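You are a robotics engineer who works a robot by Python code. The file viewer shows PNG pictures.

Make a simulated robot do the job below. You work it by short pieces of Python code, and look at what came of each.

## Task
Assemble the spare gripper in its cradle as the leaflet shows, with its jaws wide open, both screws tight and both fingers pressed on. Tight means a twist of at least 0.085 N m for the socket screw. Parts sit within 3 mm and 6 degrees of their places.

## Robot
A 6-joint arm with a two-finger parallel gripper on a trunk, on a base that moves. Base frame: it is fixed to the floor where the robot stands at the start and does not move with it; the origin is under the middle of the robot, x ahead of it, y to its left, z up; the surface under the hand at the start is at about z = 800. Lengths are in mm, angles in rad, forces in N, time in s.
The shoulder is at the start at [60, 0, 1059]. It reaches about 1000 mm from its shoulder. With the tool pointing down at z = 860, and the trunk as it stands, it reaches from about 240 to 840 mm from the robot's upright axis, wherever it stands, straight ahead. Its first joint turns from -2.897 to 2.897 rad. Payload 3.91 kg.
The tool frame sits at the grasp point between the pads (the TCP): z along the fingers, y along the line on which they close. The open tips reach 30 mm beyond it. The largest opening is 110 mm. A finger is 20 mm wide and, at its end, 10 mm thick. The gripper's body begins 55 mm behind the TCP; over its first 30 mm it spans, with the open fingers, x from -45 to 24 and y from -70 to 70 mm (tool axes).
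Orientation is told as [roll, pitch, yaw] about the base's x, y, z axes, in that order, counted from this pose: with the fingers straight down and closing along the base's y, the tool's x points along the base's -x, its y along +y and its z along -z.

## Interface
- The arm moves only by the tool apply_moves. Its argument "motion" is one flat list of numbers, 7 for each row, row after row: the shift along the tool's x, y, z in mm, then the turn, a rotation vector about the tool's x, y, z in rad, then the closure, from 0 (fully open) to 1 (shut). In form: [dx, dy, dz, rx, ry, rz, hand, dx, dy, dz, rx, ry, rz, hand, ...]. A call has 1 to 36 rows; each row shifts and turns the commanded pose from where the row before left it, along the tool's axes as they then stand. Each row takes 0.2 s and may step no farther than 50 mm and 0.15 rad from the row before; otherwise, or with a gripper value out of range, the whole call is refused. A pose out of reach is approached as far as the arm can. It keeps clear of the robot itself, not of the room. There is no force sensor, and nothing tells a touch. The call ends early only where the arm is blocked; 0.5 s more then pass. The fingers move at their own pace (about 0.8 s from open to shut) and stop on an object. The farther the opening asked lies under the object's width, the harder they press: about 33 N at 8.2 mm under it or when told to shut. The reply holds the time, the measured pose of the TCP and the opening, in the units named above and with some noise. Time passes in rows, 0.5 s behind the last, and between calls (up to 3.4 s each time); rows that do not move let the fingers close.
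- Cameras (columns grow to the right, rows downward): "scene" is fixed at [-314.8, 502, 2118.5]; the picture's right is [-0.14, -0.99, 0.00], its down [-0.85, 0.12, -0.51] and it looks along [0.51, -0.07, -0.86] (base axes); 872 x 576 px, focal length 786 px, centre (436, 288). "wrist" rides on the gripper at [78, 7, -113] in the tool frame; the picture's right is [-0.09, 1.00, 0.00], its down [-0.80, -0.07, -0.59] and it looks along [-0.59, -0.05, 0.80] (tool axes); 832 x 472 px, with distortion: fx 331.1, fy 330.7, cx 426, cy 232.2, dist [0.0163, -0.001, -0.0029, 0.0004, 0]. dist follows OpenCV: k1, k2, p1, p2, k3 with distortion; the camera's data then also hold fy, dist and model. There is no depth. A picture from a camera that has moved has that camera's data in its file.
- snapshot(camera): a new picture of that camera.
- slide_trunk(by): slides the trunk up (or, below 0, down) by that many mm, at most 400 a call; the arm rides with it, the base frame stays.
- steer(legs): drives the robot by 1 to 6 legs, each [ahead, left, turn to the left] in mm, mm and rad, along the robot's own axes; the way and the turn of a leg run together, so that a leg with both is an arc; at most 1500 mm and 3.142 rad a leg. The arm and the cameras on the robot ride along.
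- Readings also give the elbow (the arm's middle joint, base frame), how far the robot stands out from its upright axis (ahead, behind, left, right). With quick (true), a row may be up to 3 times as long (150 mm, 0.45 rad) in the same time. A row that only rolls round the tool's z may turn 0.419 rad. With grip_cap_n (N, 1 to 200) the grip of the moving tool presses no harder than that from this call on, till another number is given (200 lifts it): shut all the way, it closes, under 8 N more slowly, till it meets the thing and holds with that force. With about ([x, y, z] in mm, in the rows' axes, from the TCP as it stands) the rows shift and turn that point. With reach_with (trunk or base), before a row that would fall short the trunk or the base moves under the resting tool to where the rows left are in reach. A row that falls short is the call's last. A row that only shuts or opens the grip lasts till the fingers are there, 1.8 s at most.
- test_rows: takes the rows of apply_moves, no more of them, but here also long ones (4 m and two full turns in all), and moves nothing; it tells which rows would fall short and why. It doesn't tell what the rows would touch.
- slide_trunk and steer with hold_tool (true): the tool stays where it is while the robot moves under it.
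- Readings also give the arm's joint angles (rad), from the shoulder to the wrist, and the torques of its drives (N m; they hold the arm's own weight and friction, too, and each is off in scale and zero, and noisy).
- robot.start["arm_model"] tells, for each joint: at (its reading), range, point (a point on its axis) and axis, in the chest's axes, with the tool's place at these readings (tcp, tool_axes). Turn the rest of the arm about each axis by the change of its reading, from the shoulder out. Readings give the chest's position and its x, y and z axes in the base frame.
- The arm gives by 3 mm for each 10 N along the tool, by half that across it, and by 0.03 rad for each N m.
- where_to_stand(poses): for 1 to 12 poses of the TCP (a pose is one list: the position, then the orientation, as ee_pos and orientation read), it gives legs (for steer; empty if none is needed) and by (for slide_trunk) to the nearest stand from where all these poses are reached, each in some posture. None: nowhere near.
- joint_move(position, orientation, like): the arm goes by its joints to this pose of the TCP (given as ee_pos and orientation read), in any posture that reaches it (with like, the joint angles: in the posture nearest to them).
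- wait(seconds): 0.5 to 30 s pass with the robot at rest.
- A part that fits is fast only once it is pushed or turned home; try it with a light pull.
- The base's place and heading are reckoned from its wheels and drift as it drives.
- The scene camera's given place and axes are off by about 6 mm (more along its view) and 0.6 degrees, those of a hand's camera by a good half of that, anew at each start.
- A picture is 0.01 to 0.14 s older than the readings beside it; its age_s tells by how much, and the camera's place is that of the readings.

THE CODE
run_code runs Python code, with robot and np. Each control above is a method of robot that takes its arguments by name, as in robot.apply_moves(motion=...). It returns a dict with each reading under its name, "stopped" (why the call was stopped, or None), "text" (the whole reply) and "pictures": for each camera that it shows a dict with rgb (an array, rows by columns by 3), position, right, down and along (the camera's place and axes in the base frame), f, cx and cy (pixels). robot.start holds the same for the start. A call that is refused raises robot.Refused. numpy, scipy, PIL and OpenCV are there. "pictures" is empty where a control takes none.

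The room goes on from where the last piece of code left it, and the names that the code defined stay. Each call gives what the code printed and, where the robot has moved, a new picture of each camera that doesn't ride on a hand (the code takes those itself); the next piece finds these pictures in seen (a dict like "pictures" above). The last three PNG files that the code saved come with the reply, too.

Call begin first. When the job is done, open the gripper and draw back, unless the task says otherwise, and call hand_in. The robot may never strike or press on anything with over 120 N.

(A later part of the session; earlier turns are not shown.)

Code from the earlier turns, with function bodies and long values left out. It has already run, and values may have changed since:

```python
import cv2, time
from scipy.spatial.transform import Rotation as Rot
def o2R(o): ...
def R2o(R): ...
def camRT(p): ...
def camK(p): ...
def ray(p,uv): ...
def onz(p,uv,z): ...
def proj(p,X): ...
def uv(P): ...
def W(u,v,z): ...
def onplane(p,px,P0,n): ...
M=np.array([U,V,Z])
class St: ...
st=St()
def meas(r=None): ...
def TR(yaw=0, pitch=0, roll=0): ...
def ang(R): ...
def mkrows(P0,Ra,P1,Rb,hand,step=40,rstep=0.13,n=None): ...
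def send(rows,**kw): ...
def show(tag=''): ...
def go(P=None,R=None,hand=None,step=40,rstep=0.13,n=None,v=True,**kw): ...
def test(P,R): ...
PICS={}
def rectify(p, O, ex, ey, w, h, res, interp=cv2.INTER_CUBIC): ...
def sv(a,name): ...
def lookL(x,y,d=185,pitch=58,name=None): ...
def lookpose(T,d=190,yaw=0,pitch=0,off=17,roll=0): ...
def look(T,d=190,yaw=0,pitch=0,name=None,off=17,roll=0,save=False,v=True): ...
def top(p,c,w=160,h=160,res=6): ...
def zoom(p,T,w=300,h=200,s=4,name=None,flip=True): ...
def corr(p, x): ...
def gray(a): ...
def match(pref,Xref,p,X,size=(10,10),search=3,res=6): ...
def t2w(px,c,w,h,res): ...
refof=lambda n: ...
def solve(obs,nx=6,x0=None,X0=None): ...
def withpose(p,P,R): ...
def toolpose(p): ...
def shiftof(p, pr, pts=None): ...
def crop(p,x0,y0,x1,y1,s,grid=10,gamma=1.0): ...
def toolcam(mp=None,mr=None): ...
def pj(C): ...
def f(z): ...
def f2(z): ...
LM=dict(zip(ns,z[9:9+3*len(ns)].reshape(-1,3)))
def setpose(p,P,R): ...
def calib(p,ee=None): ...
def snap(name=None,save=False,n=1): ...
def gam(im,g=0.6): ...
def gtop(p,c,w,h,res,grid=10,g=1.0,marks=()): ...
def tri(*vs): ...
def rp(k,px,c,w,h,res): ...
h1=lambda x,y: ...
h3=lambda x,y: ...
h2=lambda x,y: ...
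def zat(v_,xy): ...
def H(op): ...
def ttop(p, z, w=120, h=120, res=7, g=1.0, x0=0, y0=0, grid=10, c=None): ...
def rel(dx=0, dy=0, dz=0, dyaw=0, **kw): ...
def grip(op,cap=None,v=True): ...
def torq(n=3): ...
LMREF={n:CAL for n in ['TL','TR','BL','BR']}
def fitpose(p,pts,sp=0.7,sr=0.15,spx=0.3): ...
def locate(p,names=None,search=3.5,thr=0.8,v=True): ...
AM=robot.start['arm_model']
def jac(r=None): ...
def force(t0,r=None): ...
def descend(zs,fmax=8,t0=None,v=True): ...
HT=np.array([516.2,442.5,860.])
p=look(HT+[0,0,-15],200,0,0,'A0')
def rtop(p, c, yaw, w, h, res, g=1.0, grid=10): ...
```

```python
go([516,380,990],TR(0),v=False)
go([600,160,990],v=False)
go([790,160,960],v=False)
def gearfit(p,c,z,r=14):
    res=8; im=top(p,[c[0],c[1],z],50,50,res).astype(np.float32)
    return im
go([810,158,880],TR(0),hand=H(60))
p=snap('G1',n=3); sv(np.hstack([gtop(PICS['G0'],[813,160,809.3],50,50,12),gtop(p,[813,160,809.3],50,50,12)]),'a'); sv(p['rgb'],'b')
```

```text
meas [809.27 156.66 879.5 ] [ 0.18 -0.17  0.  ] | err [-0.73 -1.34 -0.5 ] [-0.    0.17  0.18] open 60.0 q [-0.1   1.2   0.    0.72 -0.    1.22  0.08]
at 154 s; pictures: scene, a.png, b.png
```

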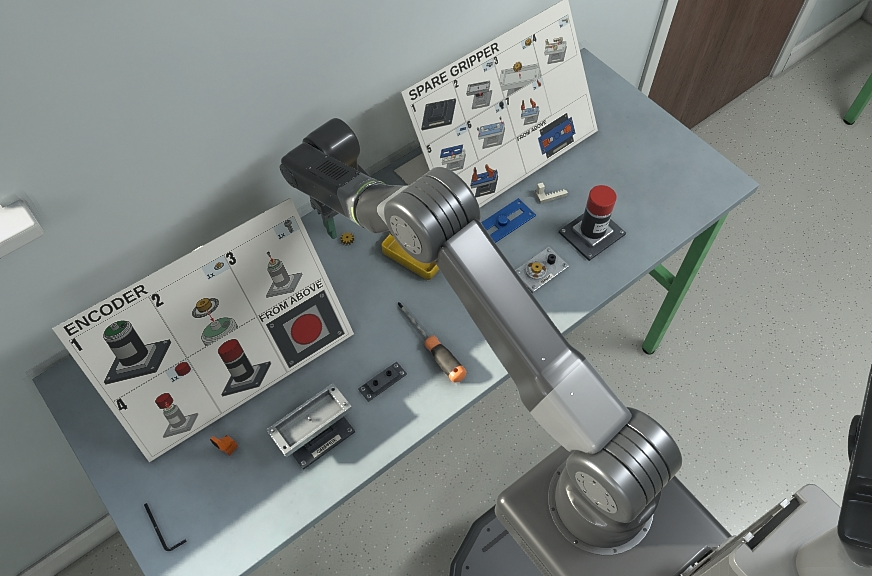

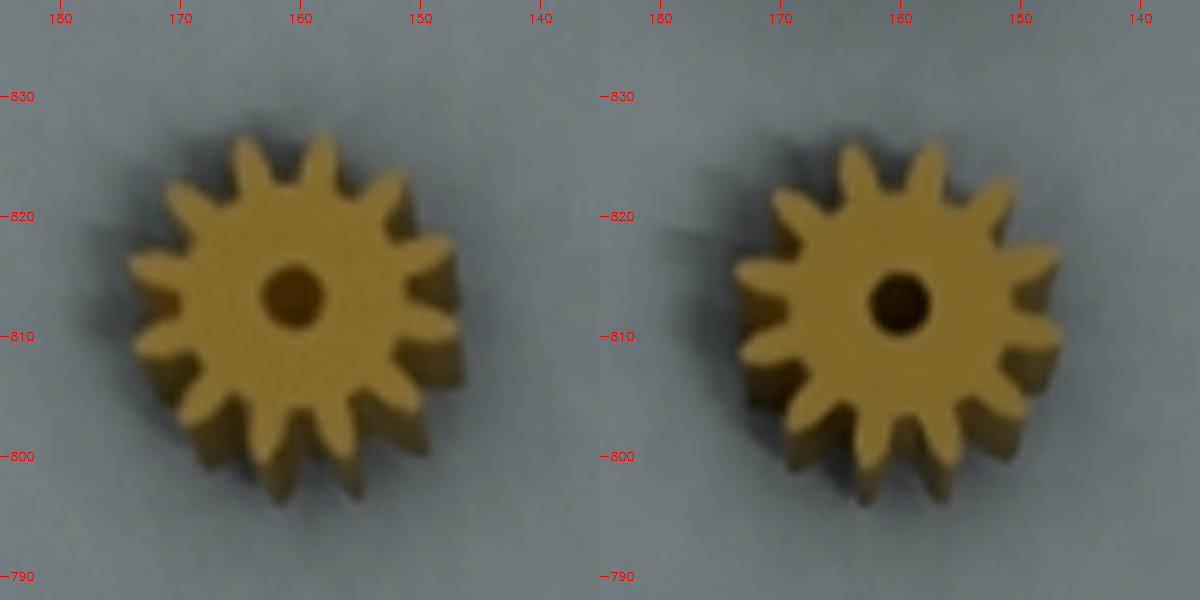

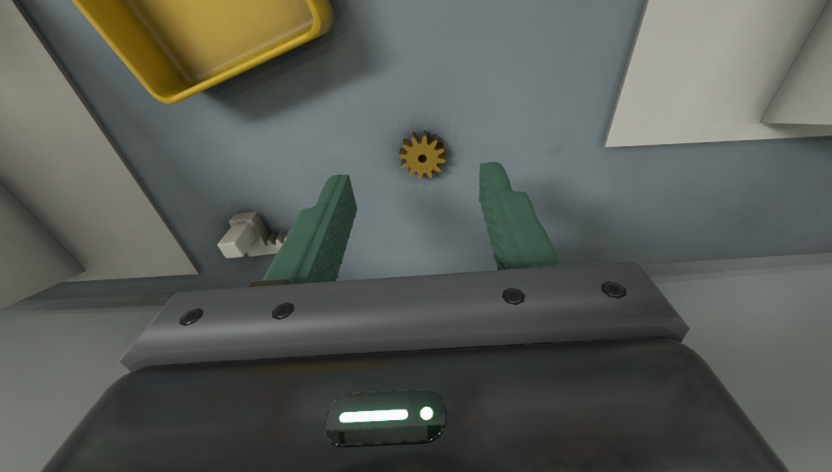

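```python
go([813,160.3,850],TR(2.5),hand=H(44),step=15)
p=snap('G2',n=2); a=ttop(p,809.3,50,50,12,grid=5)
go([813,160.3,832.5],step=8)
p=snap('G3',n=2); b=ttop(p,809.3,50,50,12,grid=5); print(p['P'])
sv(np.hstack([a,b]),'a')
```

```text
meas [811.75 160.54 848.1 ] [ 2.47 -0.   -0.11] | err [-1.25  0.24 -1.9 ] [-0.11 -0.   -0.03] open 44.2 q [-0.11  1.25  0.    0.72 -0.    1.17  0.05]
 meas [812.11 160.56 831.1 ] [ 2.47 -0.11 -0.11] | err [-0.89  0.26 -1.4 ] [-0.12  0.11 -0.03] open 44.2 q [-0.11  1.28  0.    0.71 -0.    1.15  0.05]
[812.55 160.99 831.35]
at 156 s; pictures: scene, a.png
```

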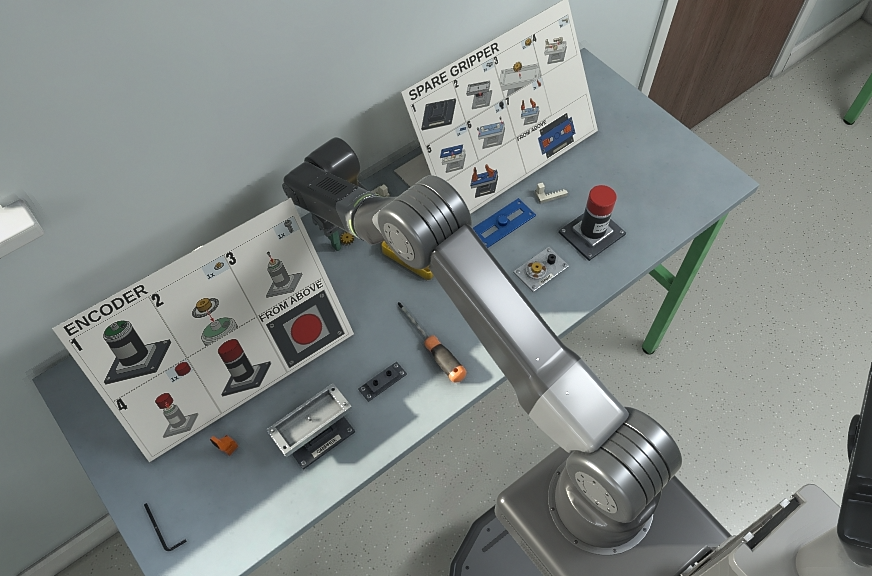

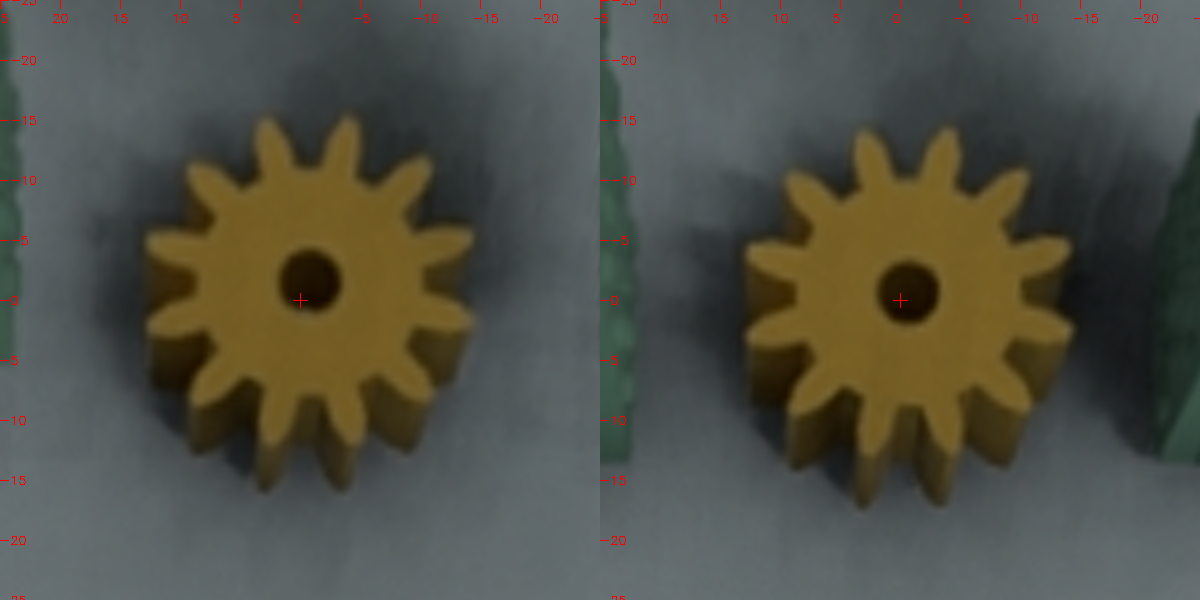

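```python
grip(0,cap=20); 
rel(dz=25,step=10)
p=snap('G4',n=2); a=ttop(p,p['P'][2]-22.1,50,50,12,grid=5)
go([780,160,960],v=False,step=30); go([560,200,960],v=False); go([516,442.7,940],TR(15),v=False)
go([515.9,442.7,902],step=15)
p=snap('G5',n=2); locate(p); b=ttop(p,p['P'][2]-22.1,50,50,12,grid=5)
sv(np.hstack([a,b]),'a'); sv(gtop(p,HT,160,110,7),'b')
```

```text
grip meas [811.81 160.85 831.3 ] [ 2.47 -0.34 -0.17] | err [-1.19  0.55 -1.2 ] [-0.19  0.34 -0.03] open 26.0 q [-0.11  1.28  0.    0.71 -0.    1.15  0.05]
 meas [812.65 162.09 857.2 ] [ 2.47 -0.23 -0.17] | err [-0.35  1.79 -0.3 ] [-0.18  0.22 -0.03] open 26.0 q [-0.11  1.24  0.    0.71 -0.    1.19  0.04]
 meas [515.77 443.65 899.4 ] [15.14 -0.11 -0.34] | err [-0.13  0.95 -2.6 ] [-0.36  0.02  0.14] open 26.0 q [-0.75  0.8   0.    1.55 -0.01  0.79  0.47]
locate [('BL', 0.97), ('BR', 0.98)] shift [ 0.04  0.27 -0.15] res [-0.   0.   0.1 -0. ] -> P [515.67 444.05 899.91] [15.02 -0.04 -0.2 ] P-cmd [-0.23  1.35 -2.09]
at 165 s; pictures: scene, a.png, b.png
```

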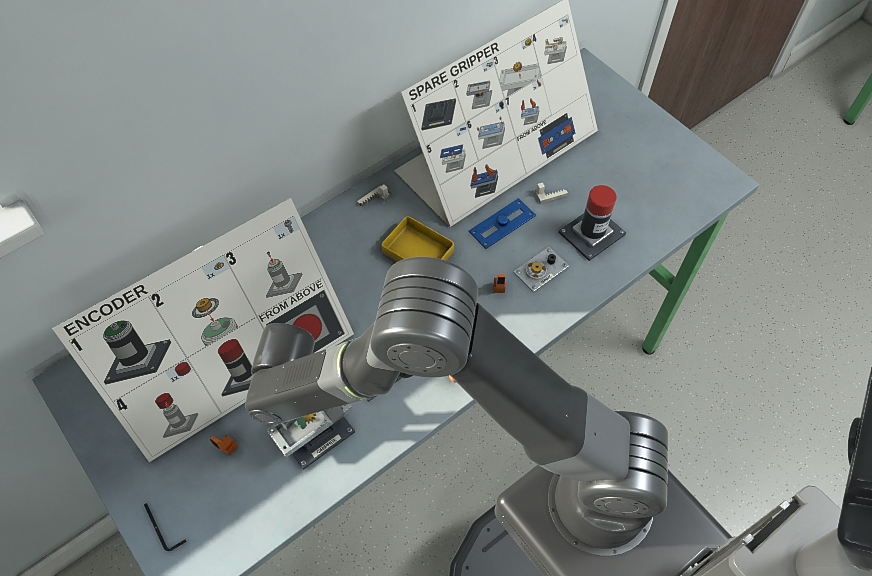

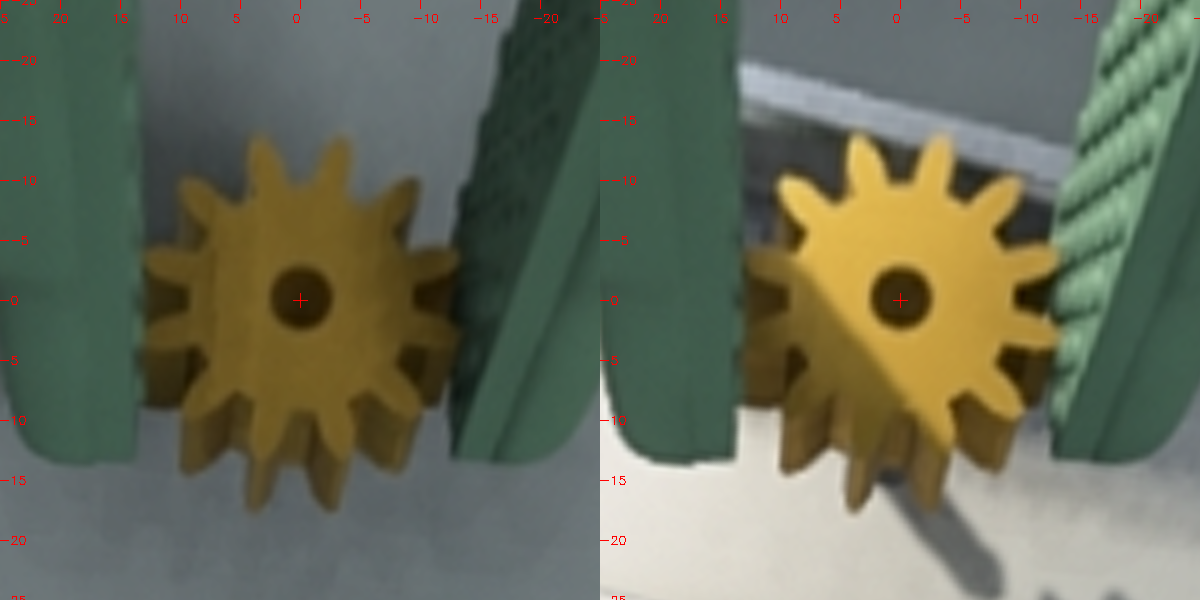

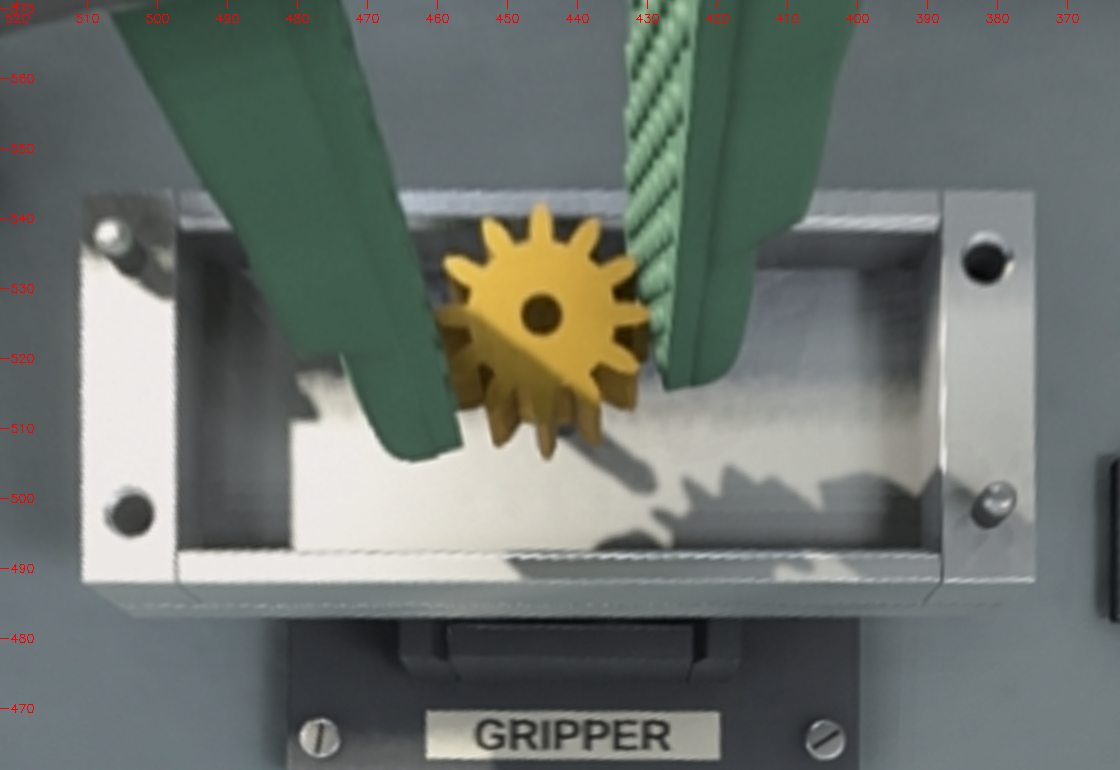

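```python
LM['hBL']=np.array([497.99,503.86,860.]); LM['hTR']=np.array([533.99,381.14,860.])
LMREF['hBL']=['A0','G5']; LMREF['hTR']=['A0','G5']
def servo(T,tol=0.35,it=8,gain=0.8,names=None,zc=False,v=True,name=None):
    T=np.array(T,float)
    for i in range(it):
        p=snap(name); ok=locate(p,names,v=False); e=T-p['P']
        if v: print(' servo',i,'e',e,ang(p['R']),'' if ok else 'NO LM')
        if np.linalg.norm(e[:2])<tol and (not zc or abs(e[2])<0.8): return p
        if i<it-1: go(st.P+gain*e*[1,1,1 if zc else 0],v=False)
    return p
go([515.6,441.8,895.5],v=False)
p=servo([515.45,442.65,894])
t0=descend([895,893.5,892,890.5,889,887.5],fmax=3.5)
p=snap('G6',n=2); locate(p); sv(gtop(p,HT,160,110,7),'b')
```

```text
servo 0 e [ 0.36 -0.38  0.49] [15.03 -0.03 -0.21] 
 servo 1 e [ 0.38 -0.2   0.05] [15.02  0.02 -0.19] 
 servo 2 e [-0.96  0.1   0.15] [15.04 -0.03 -0.23] 
 servo 3 e [0.15 0.36 0.24] [15.03 -0.   -0.21] 
 servo 4 e [0.17 0.29 0.15] [15.03 -0.03 -0.21] 
z 895.0 err [-0.31 -0.17 -1.4 ] F [0. 0. 0.] tq [ -0.22 -19.72  -0.47  -3.87  -0.89   0.04  -0.15]
z 893.5 err [-1.56  0.67 -2.2 ] F [-0.05  0.27 -0.04] tq [ -0.05 -19.85  -0.38  -3.69  -0.88  -0.08  -0.2 ]
z 892.0 err [ 0.16  0.25 -1.5 ] F [-0.45  0.16  0.57] tq [  0.   -19.5   -0.34  -3.85  -0.91  -0.03  -0.21]
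z 890.5 err [-0.6   0.92 -0.9 ] F [0.09 0.24 0.09] tq [ -0.12 -19.74  -0.39  -3.64  -0.87  -0.03  -0.14]
z 889.0 err [ 0.01 -0.01 -1.8 ] F [0.48 1.39 1.49] tq [  0.21 -18.72  -0.41  -2.96  -0.87   0.36  -0.2 ]
z 887.5 err [-0.39  0.69 -1.5 ] F [ 0.08  0.63 -0.33] tq [ -0.04 -19.84  -0.35  -3.64  -0.99   0.08  -0.15]
locate [('BL', 0.98), ('BR', 0.98), ('hBL', 1.0), ('hTR', 0.98)] shift [ 1.04  0.55 -0.73] res [-0.3 -0.2  0.1 -0.1 -0.   0.3  0.3  0. ] -> P [516.13 442.48 885.26] [15.   -0.12 -0.24] P-cmd [ 0.59  0.78 -2.24]
at 170 s; pictures: scene, b.png
```

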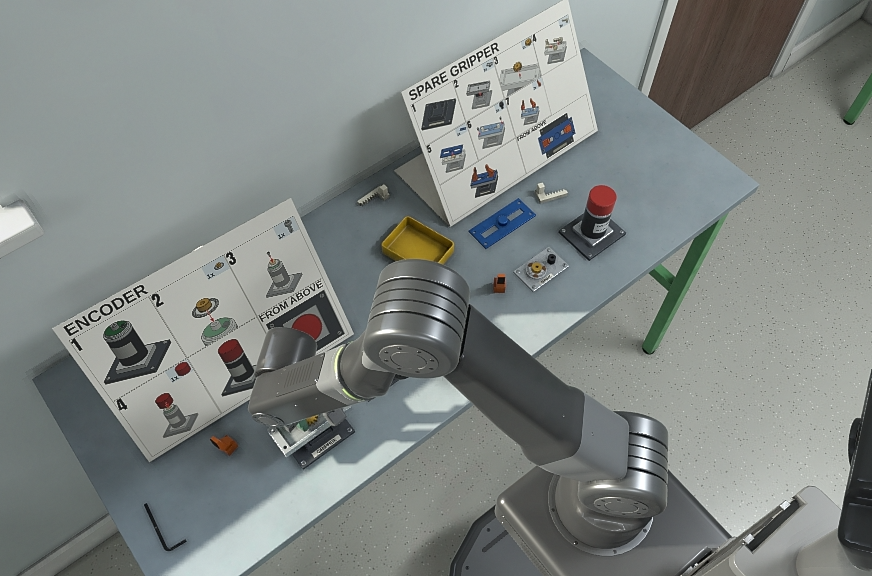

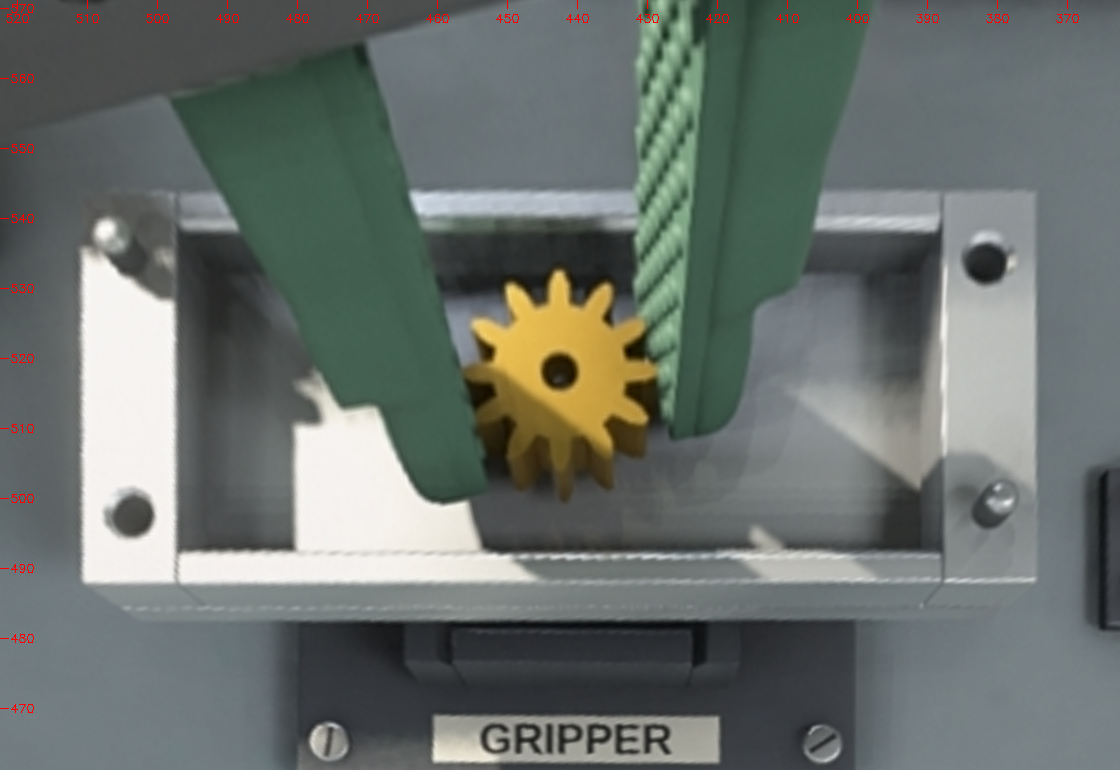

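```python
t0=descend([886,884.5,883.5,882.5,881.5,880.5,879.5],fmax=4,t0=t0)
rel(dz=1,v=False)
grip(34); rel(dz=45,step=10,v=False)
go([530,435,930],TR(0),hand=H(60),v=False)
p=snap('A1',n=2); locate(p); sv(gtop(p,HT+[0,0,-0.7],160,80,8),'b')
```

```text
z 886.0 err [-1.29  0.74 -0.6 ] F [ 1.15 -0.87  0.26] tq [ -1.03 -19.62  -0.28  -3.55  -0.78  -0.02  -0.12]
z 884.5 err [-0.83  0.13 -2.7 ] F [1.15 1.31 0.19] tq [  0.06 -19.45  -0.38  -2.85  -0.78   0.25  -0.21]
z 883.5 err [ 0.08  1.1  -0.7 ] F [-0.36 -0.14 -0.01] tq [ -0.14 -19.66  -0.37  -4.2   -0.89   0.13  -0.19]
z 882.5 err [0.22 1.14 0.  ] F [-0.45 -0.06  1.39] tq [ -0.01 -19.02  -0.21  -3.89  -0.78   0.08  -0.22]
z 881.5 err [0.3  1.09 1.  ] F [-2.81  1.52  6.08] tq [  1.25 -16.93  -0.37  -3.17  -1.03  -0.19  -0.22]
contact
grip meas [515.94 441.36 880.  ] [15.08 -0.   -0.23] | err [ 0.39 -0.35 -2.5 ] [-0.22 -0.06  0.08] open 33.8 q [-0.74  0.83  0.    1.56 -0.01  0.75  0.47]
locate [('BL', 0.97), ('BR', 0.98), ('hBL', 1.0), ('hTR', 0.99)] shift [ 0.48 -0.12 -1.23] res [-0.2 -0.1  0.1 -0.  -0.   0.2  0.1 -0.1] -> P [530.52 436.1  928.22] [-0.07 -0.02 -0.18] P-cmd [ 0.52  1.1  -1.78]
at 176 s; pictures: scene, b.png
```

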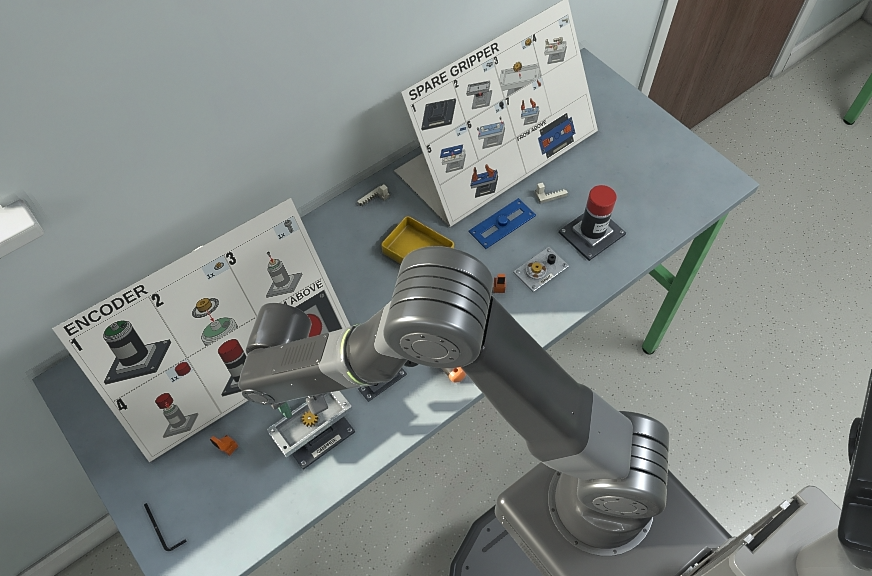

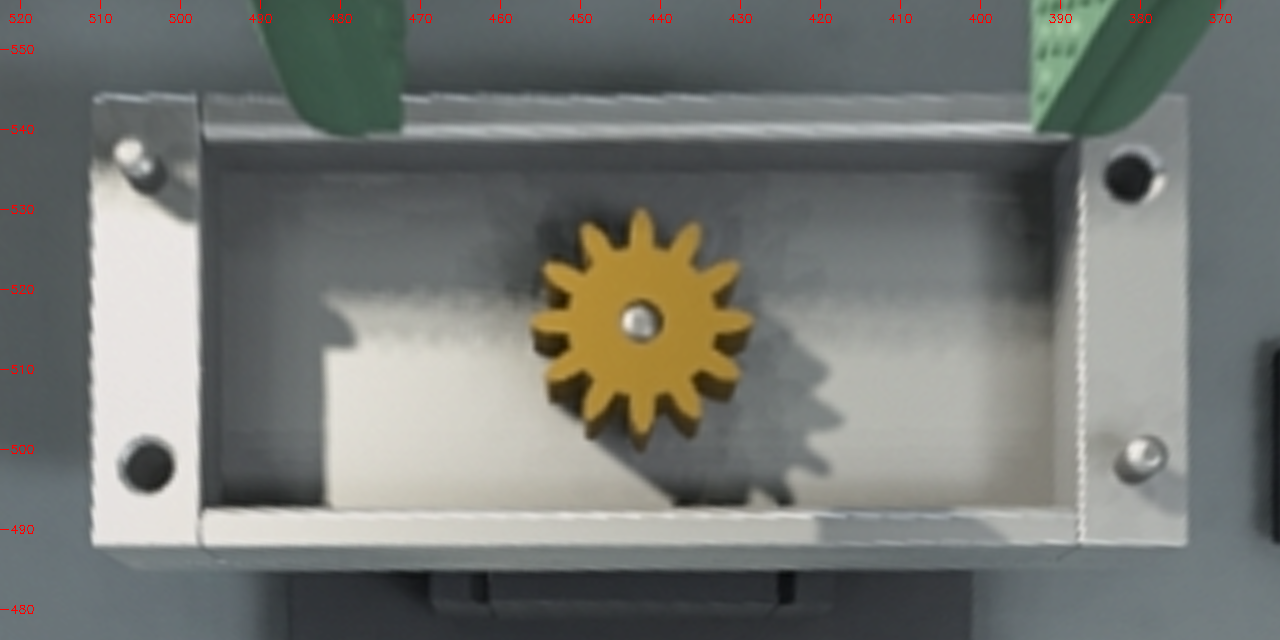

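```python
LMREF['hBL'].append('A1'); LMREF['hTR'].append('A1')
go([530,400,990],v=False); go([630,-100,990],TR(-10),v=False); go([648,-222,970],TR(-18.9),v=False)
go([648,-222,895],step=20,hand=H(40))
p=snap('RB1',n=2)
r1=lambda k,x,y: rp2(k,(x,y),[633,-238,809.3],-18.5,90,56,11)
def r2w(px,c,yaw,w,h,res):
    y=np.radians(yaw); b=np.array([np.cos(y),np.sin(y),0]); a=np.array([np.sin(y),-np.cos(y),0])
    return np.array(c)+a*((px[0]+.5)/res-w/2)-b*((px[1]+.5)/res-h/2)
def rp2(k,px,c,yaw,w,h,res):
    p=PICS[k]; return p,proj(p,r2w(px,c,yaw,w,h,res))[0]
print(tri(r1('RB0',38,133),r1('CV0',322,655-616)),tri(r1('RB0',187,133),r1('CV0',468,650-616)),tri(r1('RB0',145,377),r1('CV0',161,992-616)),tri(r1('RB0',831,385),r1('CV0',840,1000-616)))
sv(np.hstack([ttop(p,809.6,80,70,9,y0=-20,x0=8),ttop(p,831,40,70,9,x0=8)]),'a')
```

```text
meas [ 647.43 -221.61  895.5 ] [-18.73   0.34   0.11] | err [-0.57  0.39  0.5 ] [-0.   -0.36  0.17] open 39.6 q [ 0.5   1.09  0.    0.92  0.    1.12 -0.19]
(array([ 650.97, -214.  ,  831.93]), [1.1, 1.06]) (array([ 647.5 , -225.14,  831.79]), [0.65, 0.64]) (array([ 636.49, -206.48,  810.63]), [0.43, 0.41]) (array([ 616.37, -264.87,  810.06]), [0.23, 0.24])
at 183 s; pictures: scene, a.png
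```

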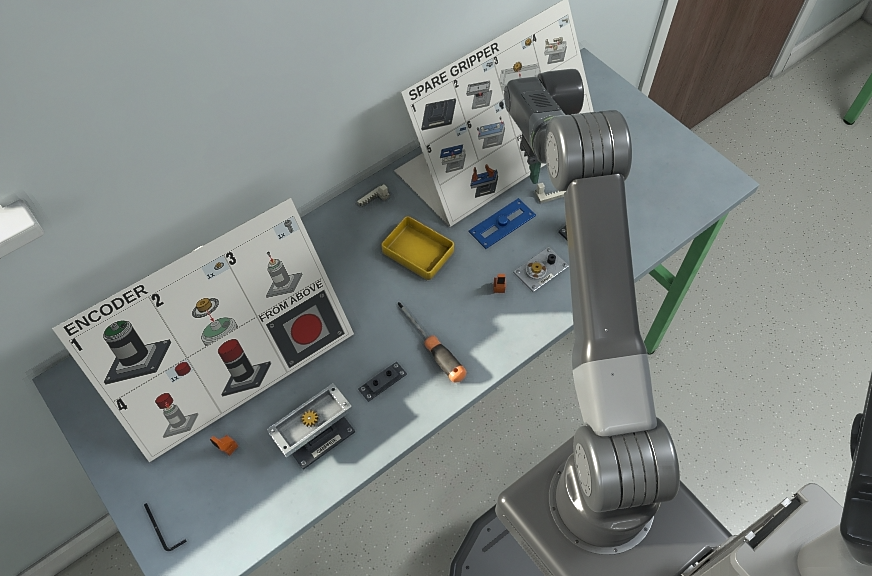

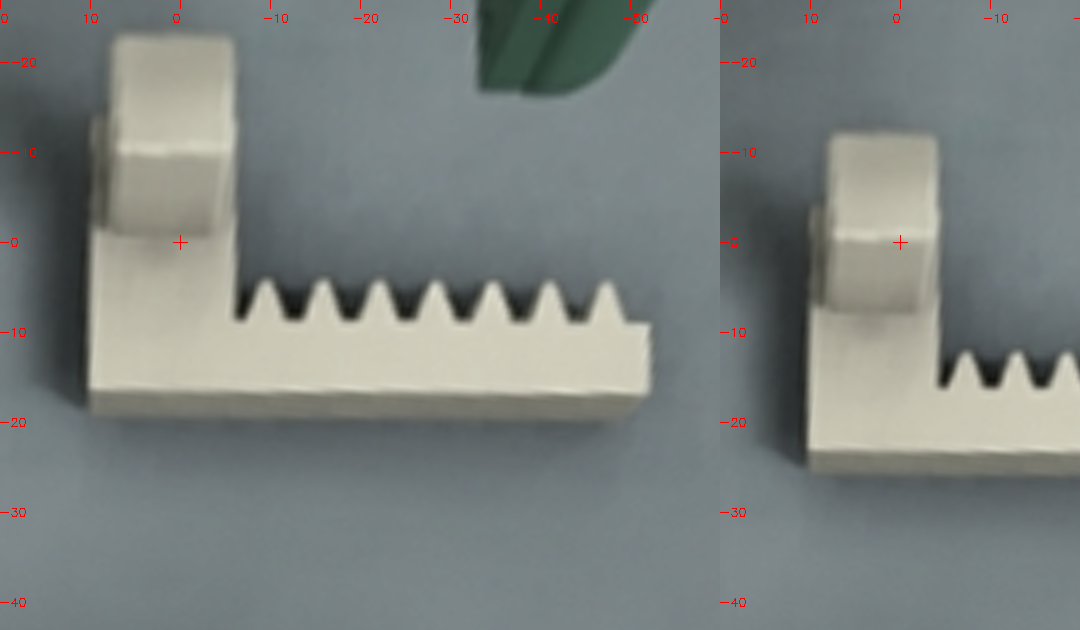

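```python
T=p['P']+p['R']@np.array([-6.2,1.9,0]); print(T)
go([T[0],T[1],868],TR(-19.1),step=15,hand=H(30),v=False)
go([T[0],T[1],845],step=8)
p=snap('RB2',n=2); a=ttop(p,831.5,40,50,9,x0=0)
grip(0,cap=30)
zg=snap()['P'][2]; print('grasp z',zg)
rel(dz=20,step=8)
p=snap('RB3',n=2); DZ=zg-809.5
sv(np.hstack([a,ttop(p,p['P'][2]-DZ,80,50,9,y0=-20,x0=4)]),'a')
```

```text
[ 654.13 -221.87  894.91]
 meas [ 657.13 -222.04  844.9 ] [-19.19   0.17  -0.11] | err [ 3.   -0.16 -0.1 ] [-0.16 -0.12 -0.09] open 29.6 q [ 0.49  1.18  0.    0.9  -0.    1.06 -0.17]
grip meas [ 655.62 -221.05  844.2 ] [-19.19   0.06  -0.11] | err [ 1.49  0.83 -0.8 ] [-0.13 -0.02 -0.09] open 10.6 q [ 0.49  1.18  0.    0.9  -0.    1.06 -0.17]
grasp z 844.3294906831225
 meas [ 655.9  -220.17  865.  ] [-19.19   0.17  -0.11] | err [1.77 1.71 0.  ] [-0.16 -0.12 -0.09] open 10.5 q [ 0.49  1.15  0.    0.9  -0.    1.09 -0.17]
at 186 s; pictures: scene, a.png
```

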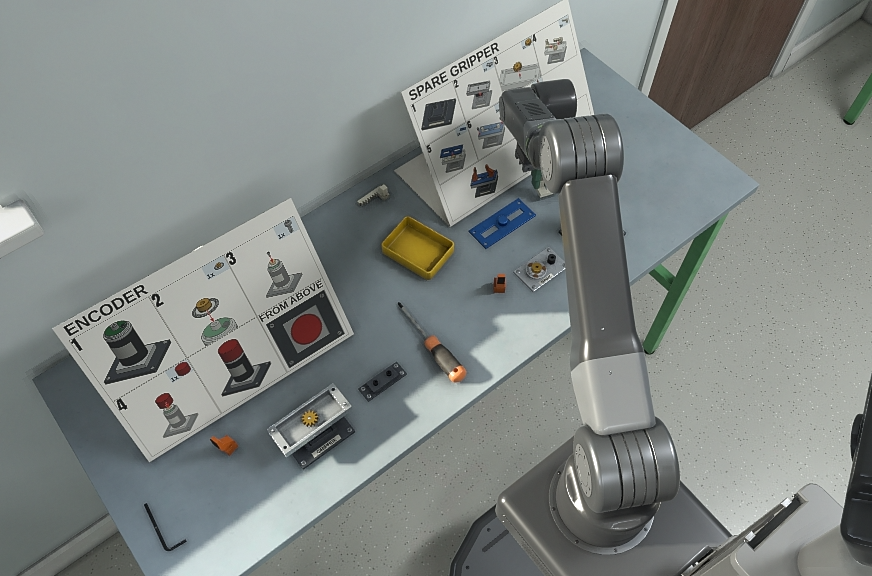

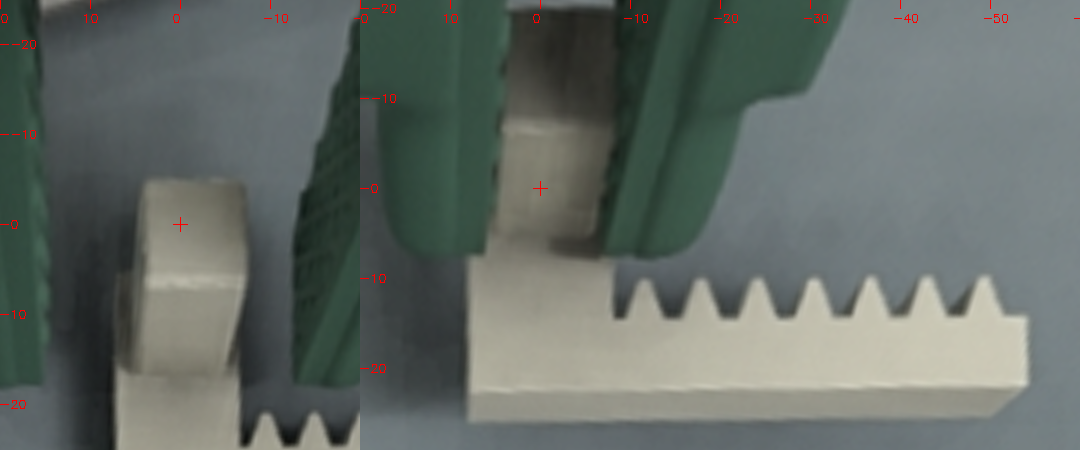

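```python
go([640,-215,1000],v=False,step=30); go([520,100,1000],TR(-8),v=False); go([516,488,980],TR(-0.45),v=False)
go([515.6,487.4,912],step=15,v=False)
go([515.6,487.4,909],v=False)
p=servo([515.8,488.4,907.5],name='RB4')
sv(np.vstack([gtop(p,HT+[0,20,0],120,64,9),gtop(p,[516.2,462.5,p['P'][2]-DZ],120,64,9)]),'a')
```

```text
servo 0 e [-0.72  0.02  0.1 ] [-0.54 -0.02 -0.18] 
 servo 1 e [-0.68  0.12 -0.01] [-0.53 -0.02 -0.15] 
 servo 2 e [-0.11 -0.59  0.09] [-0.55  0.03 -0.19] 
 servo 3 e [0.45 0.06 0.01] [-0.54  0.02 -0.17] 
 servo 4 e [0.34 0.09 0.04] [-0.56  0.01 -0.2 ] 
 servo 5 e [-0.57  0.58 -0.28] [-0.54  0.04 -0.16] 
 servo 6 e [-0.21 -0.07 -0.06] [-0.55 -0.01 -0.21]
at 198 s; pictures: scene, a.png
```

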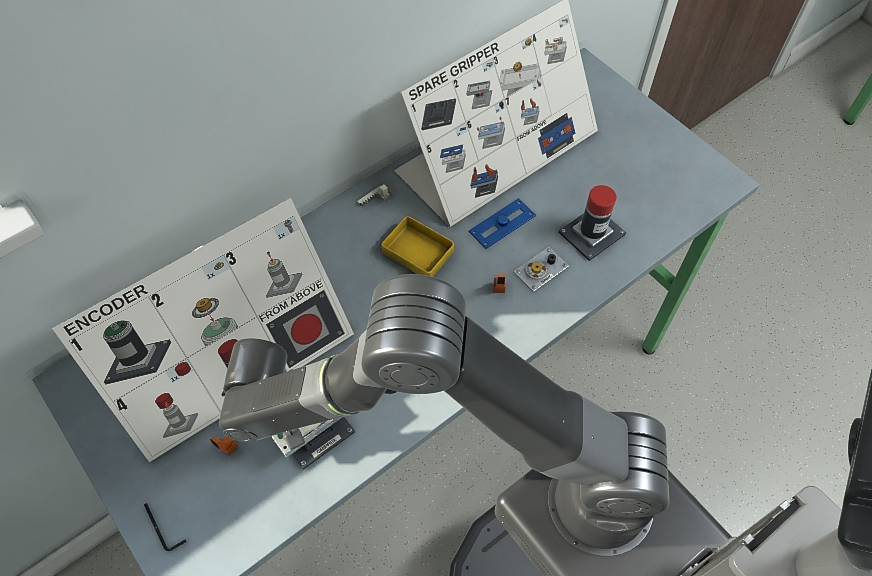

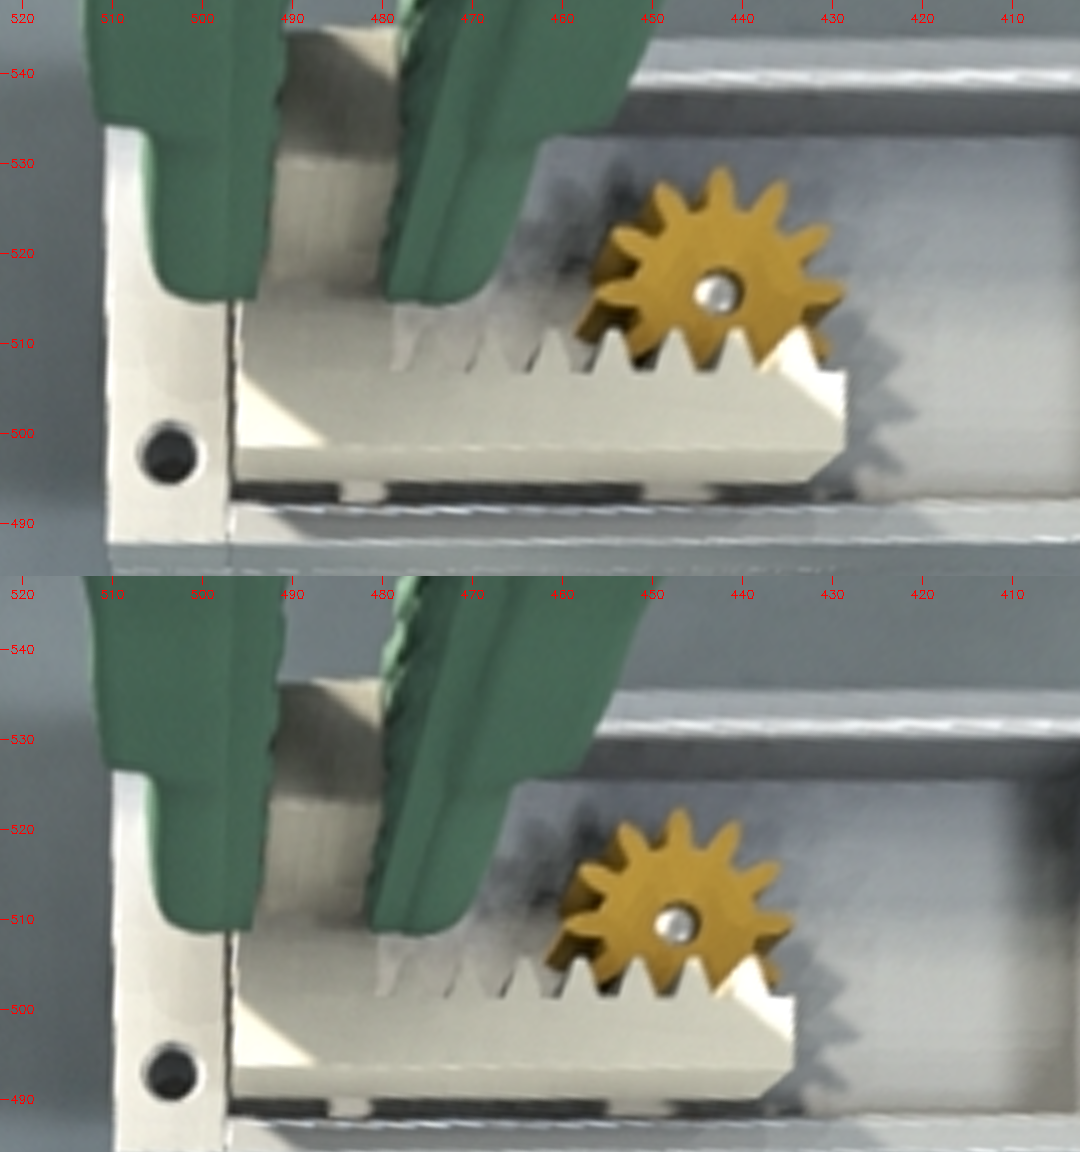

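```python
t0=descend([908,906.5,905,903.5,902,900.5,899,897.5,896.5,895.5,894.5,893.5],fmax=3.5)
p=snap('RB5',n=2); locate(p); sv(gtop(p,HT+[0,20,-0.5],120,64,9),'a')
```

```text
z 908.0 err [ 0.95  0.45 -2.2 ] F [0. 0. 0.] tq [ -0.13 -20.32  -0.44  -4.89  -0.95  -0.05  -0.17]
z 906.5 err [ 0.12  2.2  -2.3 ] F [ 1.06  0.52 -0.35] tq [ -0.34 -20.52  -0.33  -4.23  -0.93  -0.04  -0.16]
z 905.0 err [ 0.23  1.21 -2.2 ] F [ 0.56  0.68 -0.71] tq [  0.1  -20.58  -0.38  -4.65  -0.85   0.12  -0.2 ]
z 903.5 err [ 2.22  0.64 -1.1 ] F [ 0.33  0.29 -0.67] tq [ -0.12 -20.7   -0.14  -4.74  -0.96  -0.07  -0.19]
z 902.0 err [ 0.76  0.33 -0.7 ] F [ 0.55  0.89 -0.14] tq [  0.09 -20.41  -0.11  -4.27  -0.92  -0.03  -0.19]
z 900.5 err [ 0.35  0.22 -2.  ] F [ 1.55  0.91 -1.05] tq [ -0.41 -20.88  -0.06  -3.96  -0.99  -0.04  -0.15]
z 899.0 err [-0.07 -0.11 -0.5 ] F [0.48 0.54 0.06] tq [  0.03 -20.31  -0.23  -4.42  -0.84  -0.04  -0.15]
z 897.5 err [ 0.26  1.66 -0.8 ] F [ 0.44  0.63 -0.67] tq [  0.   -20.68  -0.28  -4.55  -0.96  -0.04  -0.2 ]
z 896.5 err [ 0.57  0.79 -0.9 ] F [-0.07  0.6   0.21] tq [  0.17 -20.24  -0.07  -4.58  -0.97  -0.07  -0.19]
z 895.5 err [ 0.06  0.51 -1.1 ] F [0.14 1.19 2.1 ] tq [  0.47 -19.24  -0.2   -3.83  -0.78  -0.02  -0.16]
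z 894.5 err [ 0.11  0.59 -0.2 ] F [0.16 0.16 5.04] tq [ -0.23 -17.62  -0.14  -3.62  -0.79   0.02  -0.07]
contact
locate [('BL', 0.95), ('BR', 0.97), ('hBL', 0.98), ('hTR', 0.98)] shift [0.79 0.36 0.49] res [ 0.1 -0.2  0.1 -0.  -0.1  0.3 -0.   0.1] -> P [515.55 488.74 894.35] [-0.56 -0.04 -0.08] P-cmd [ 0.97  1.12 -0.15]
at 203 s; pictures: scene, a.png
```

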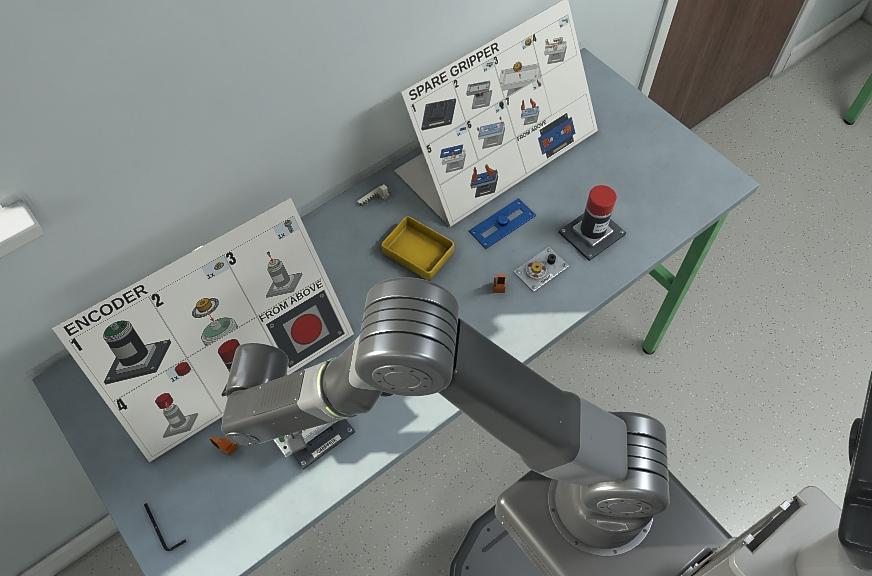

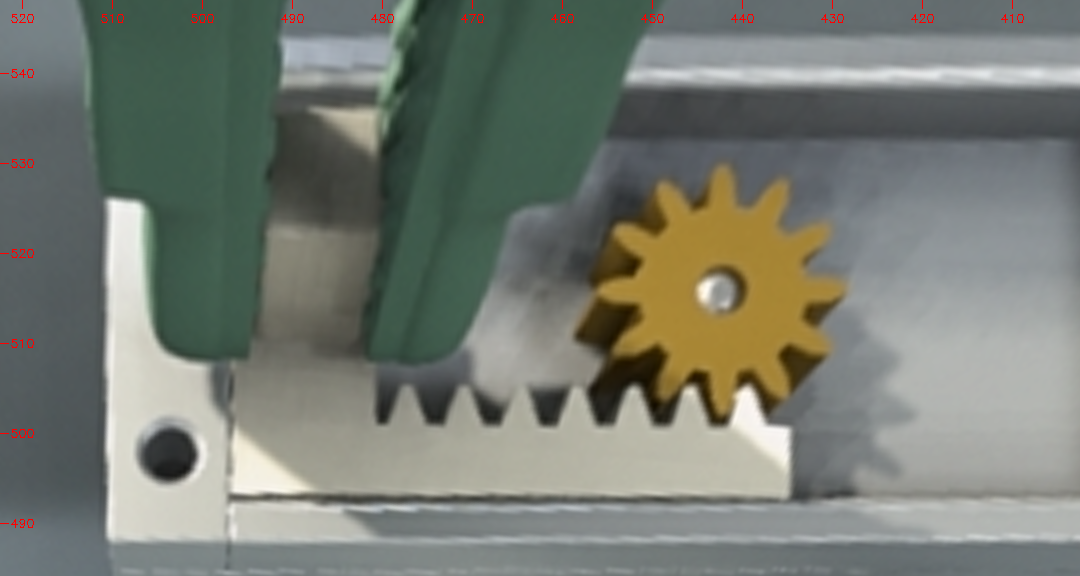

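```python
rel(dz=1,v=False); grip(22,v=False); rel(dz=45,step=10,v=False)
go([530,435,945],TR(0),hand=H(70),v=False)
p=snap('A2',n=2); locate(p); sv(gtop(p,HT+[0,0,-0.5],160,80,7),'b')
go([530,380,1000],v=False); go([620,150,1000],v=False); go([790,130,960],TR(-25,10),v=False)
go([815,115,915],TR(-35,15),step=20)
p=snap('RA0',n=2); sv(p['rgb'],'a'); sv(gtop(p,[850,60,809.5],180,160,5,g=0.7),'c')
```

```text
locate [('BL', 0.97), ('BR', 0.98), ('hBL', 1.0), ('hTR', 1.0)] shift [ 1.36  0.61 -0.27] res [-0.2 -0.1  0.  -0.1  0.   0.2  0.2  0.1] -> P [532.42 436.71 943.33] [-0.   -0.   -0.17] P-cmd [ 2.42  1.71 -1.67]
 meas [816.44 114.23 913.3 ] [-35.    15.07   0.  ] | err [ 1.44 -0.77 -1.7 ] [-0.04 -0.06  0.  ] open 70.5 q [-0.09  1.09  0.    0.94 -0.2   0.92  0.79]
at 212 s; pictures: scene, b.png, a.png, c.png
```

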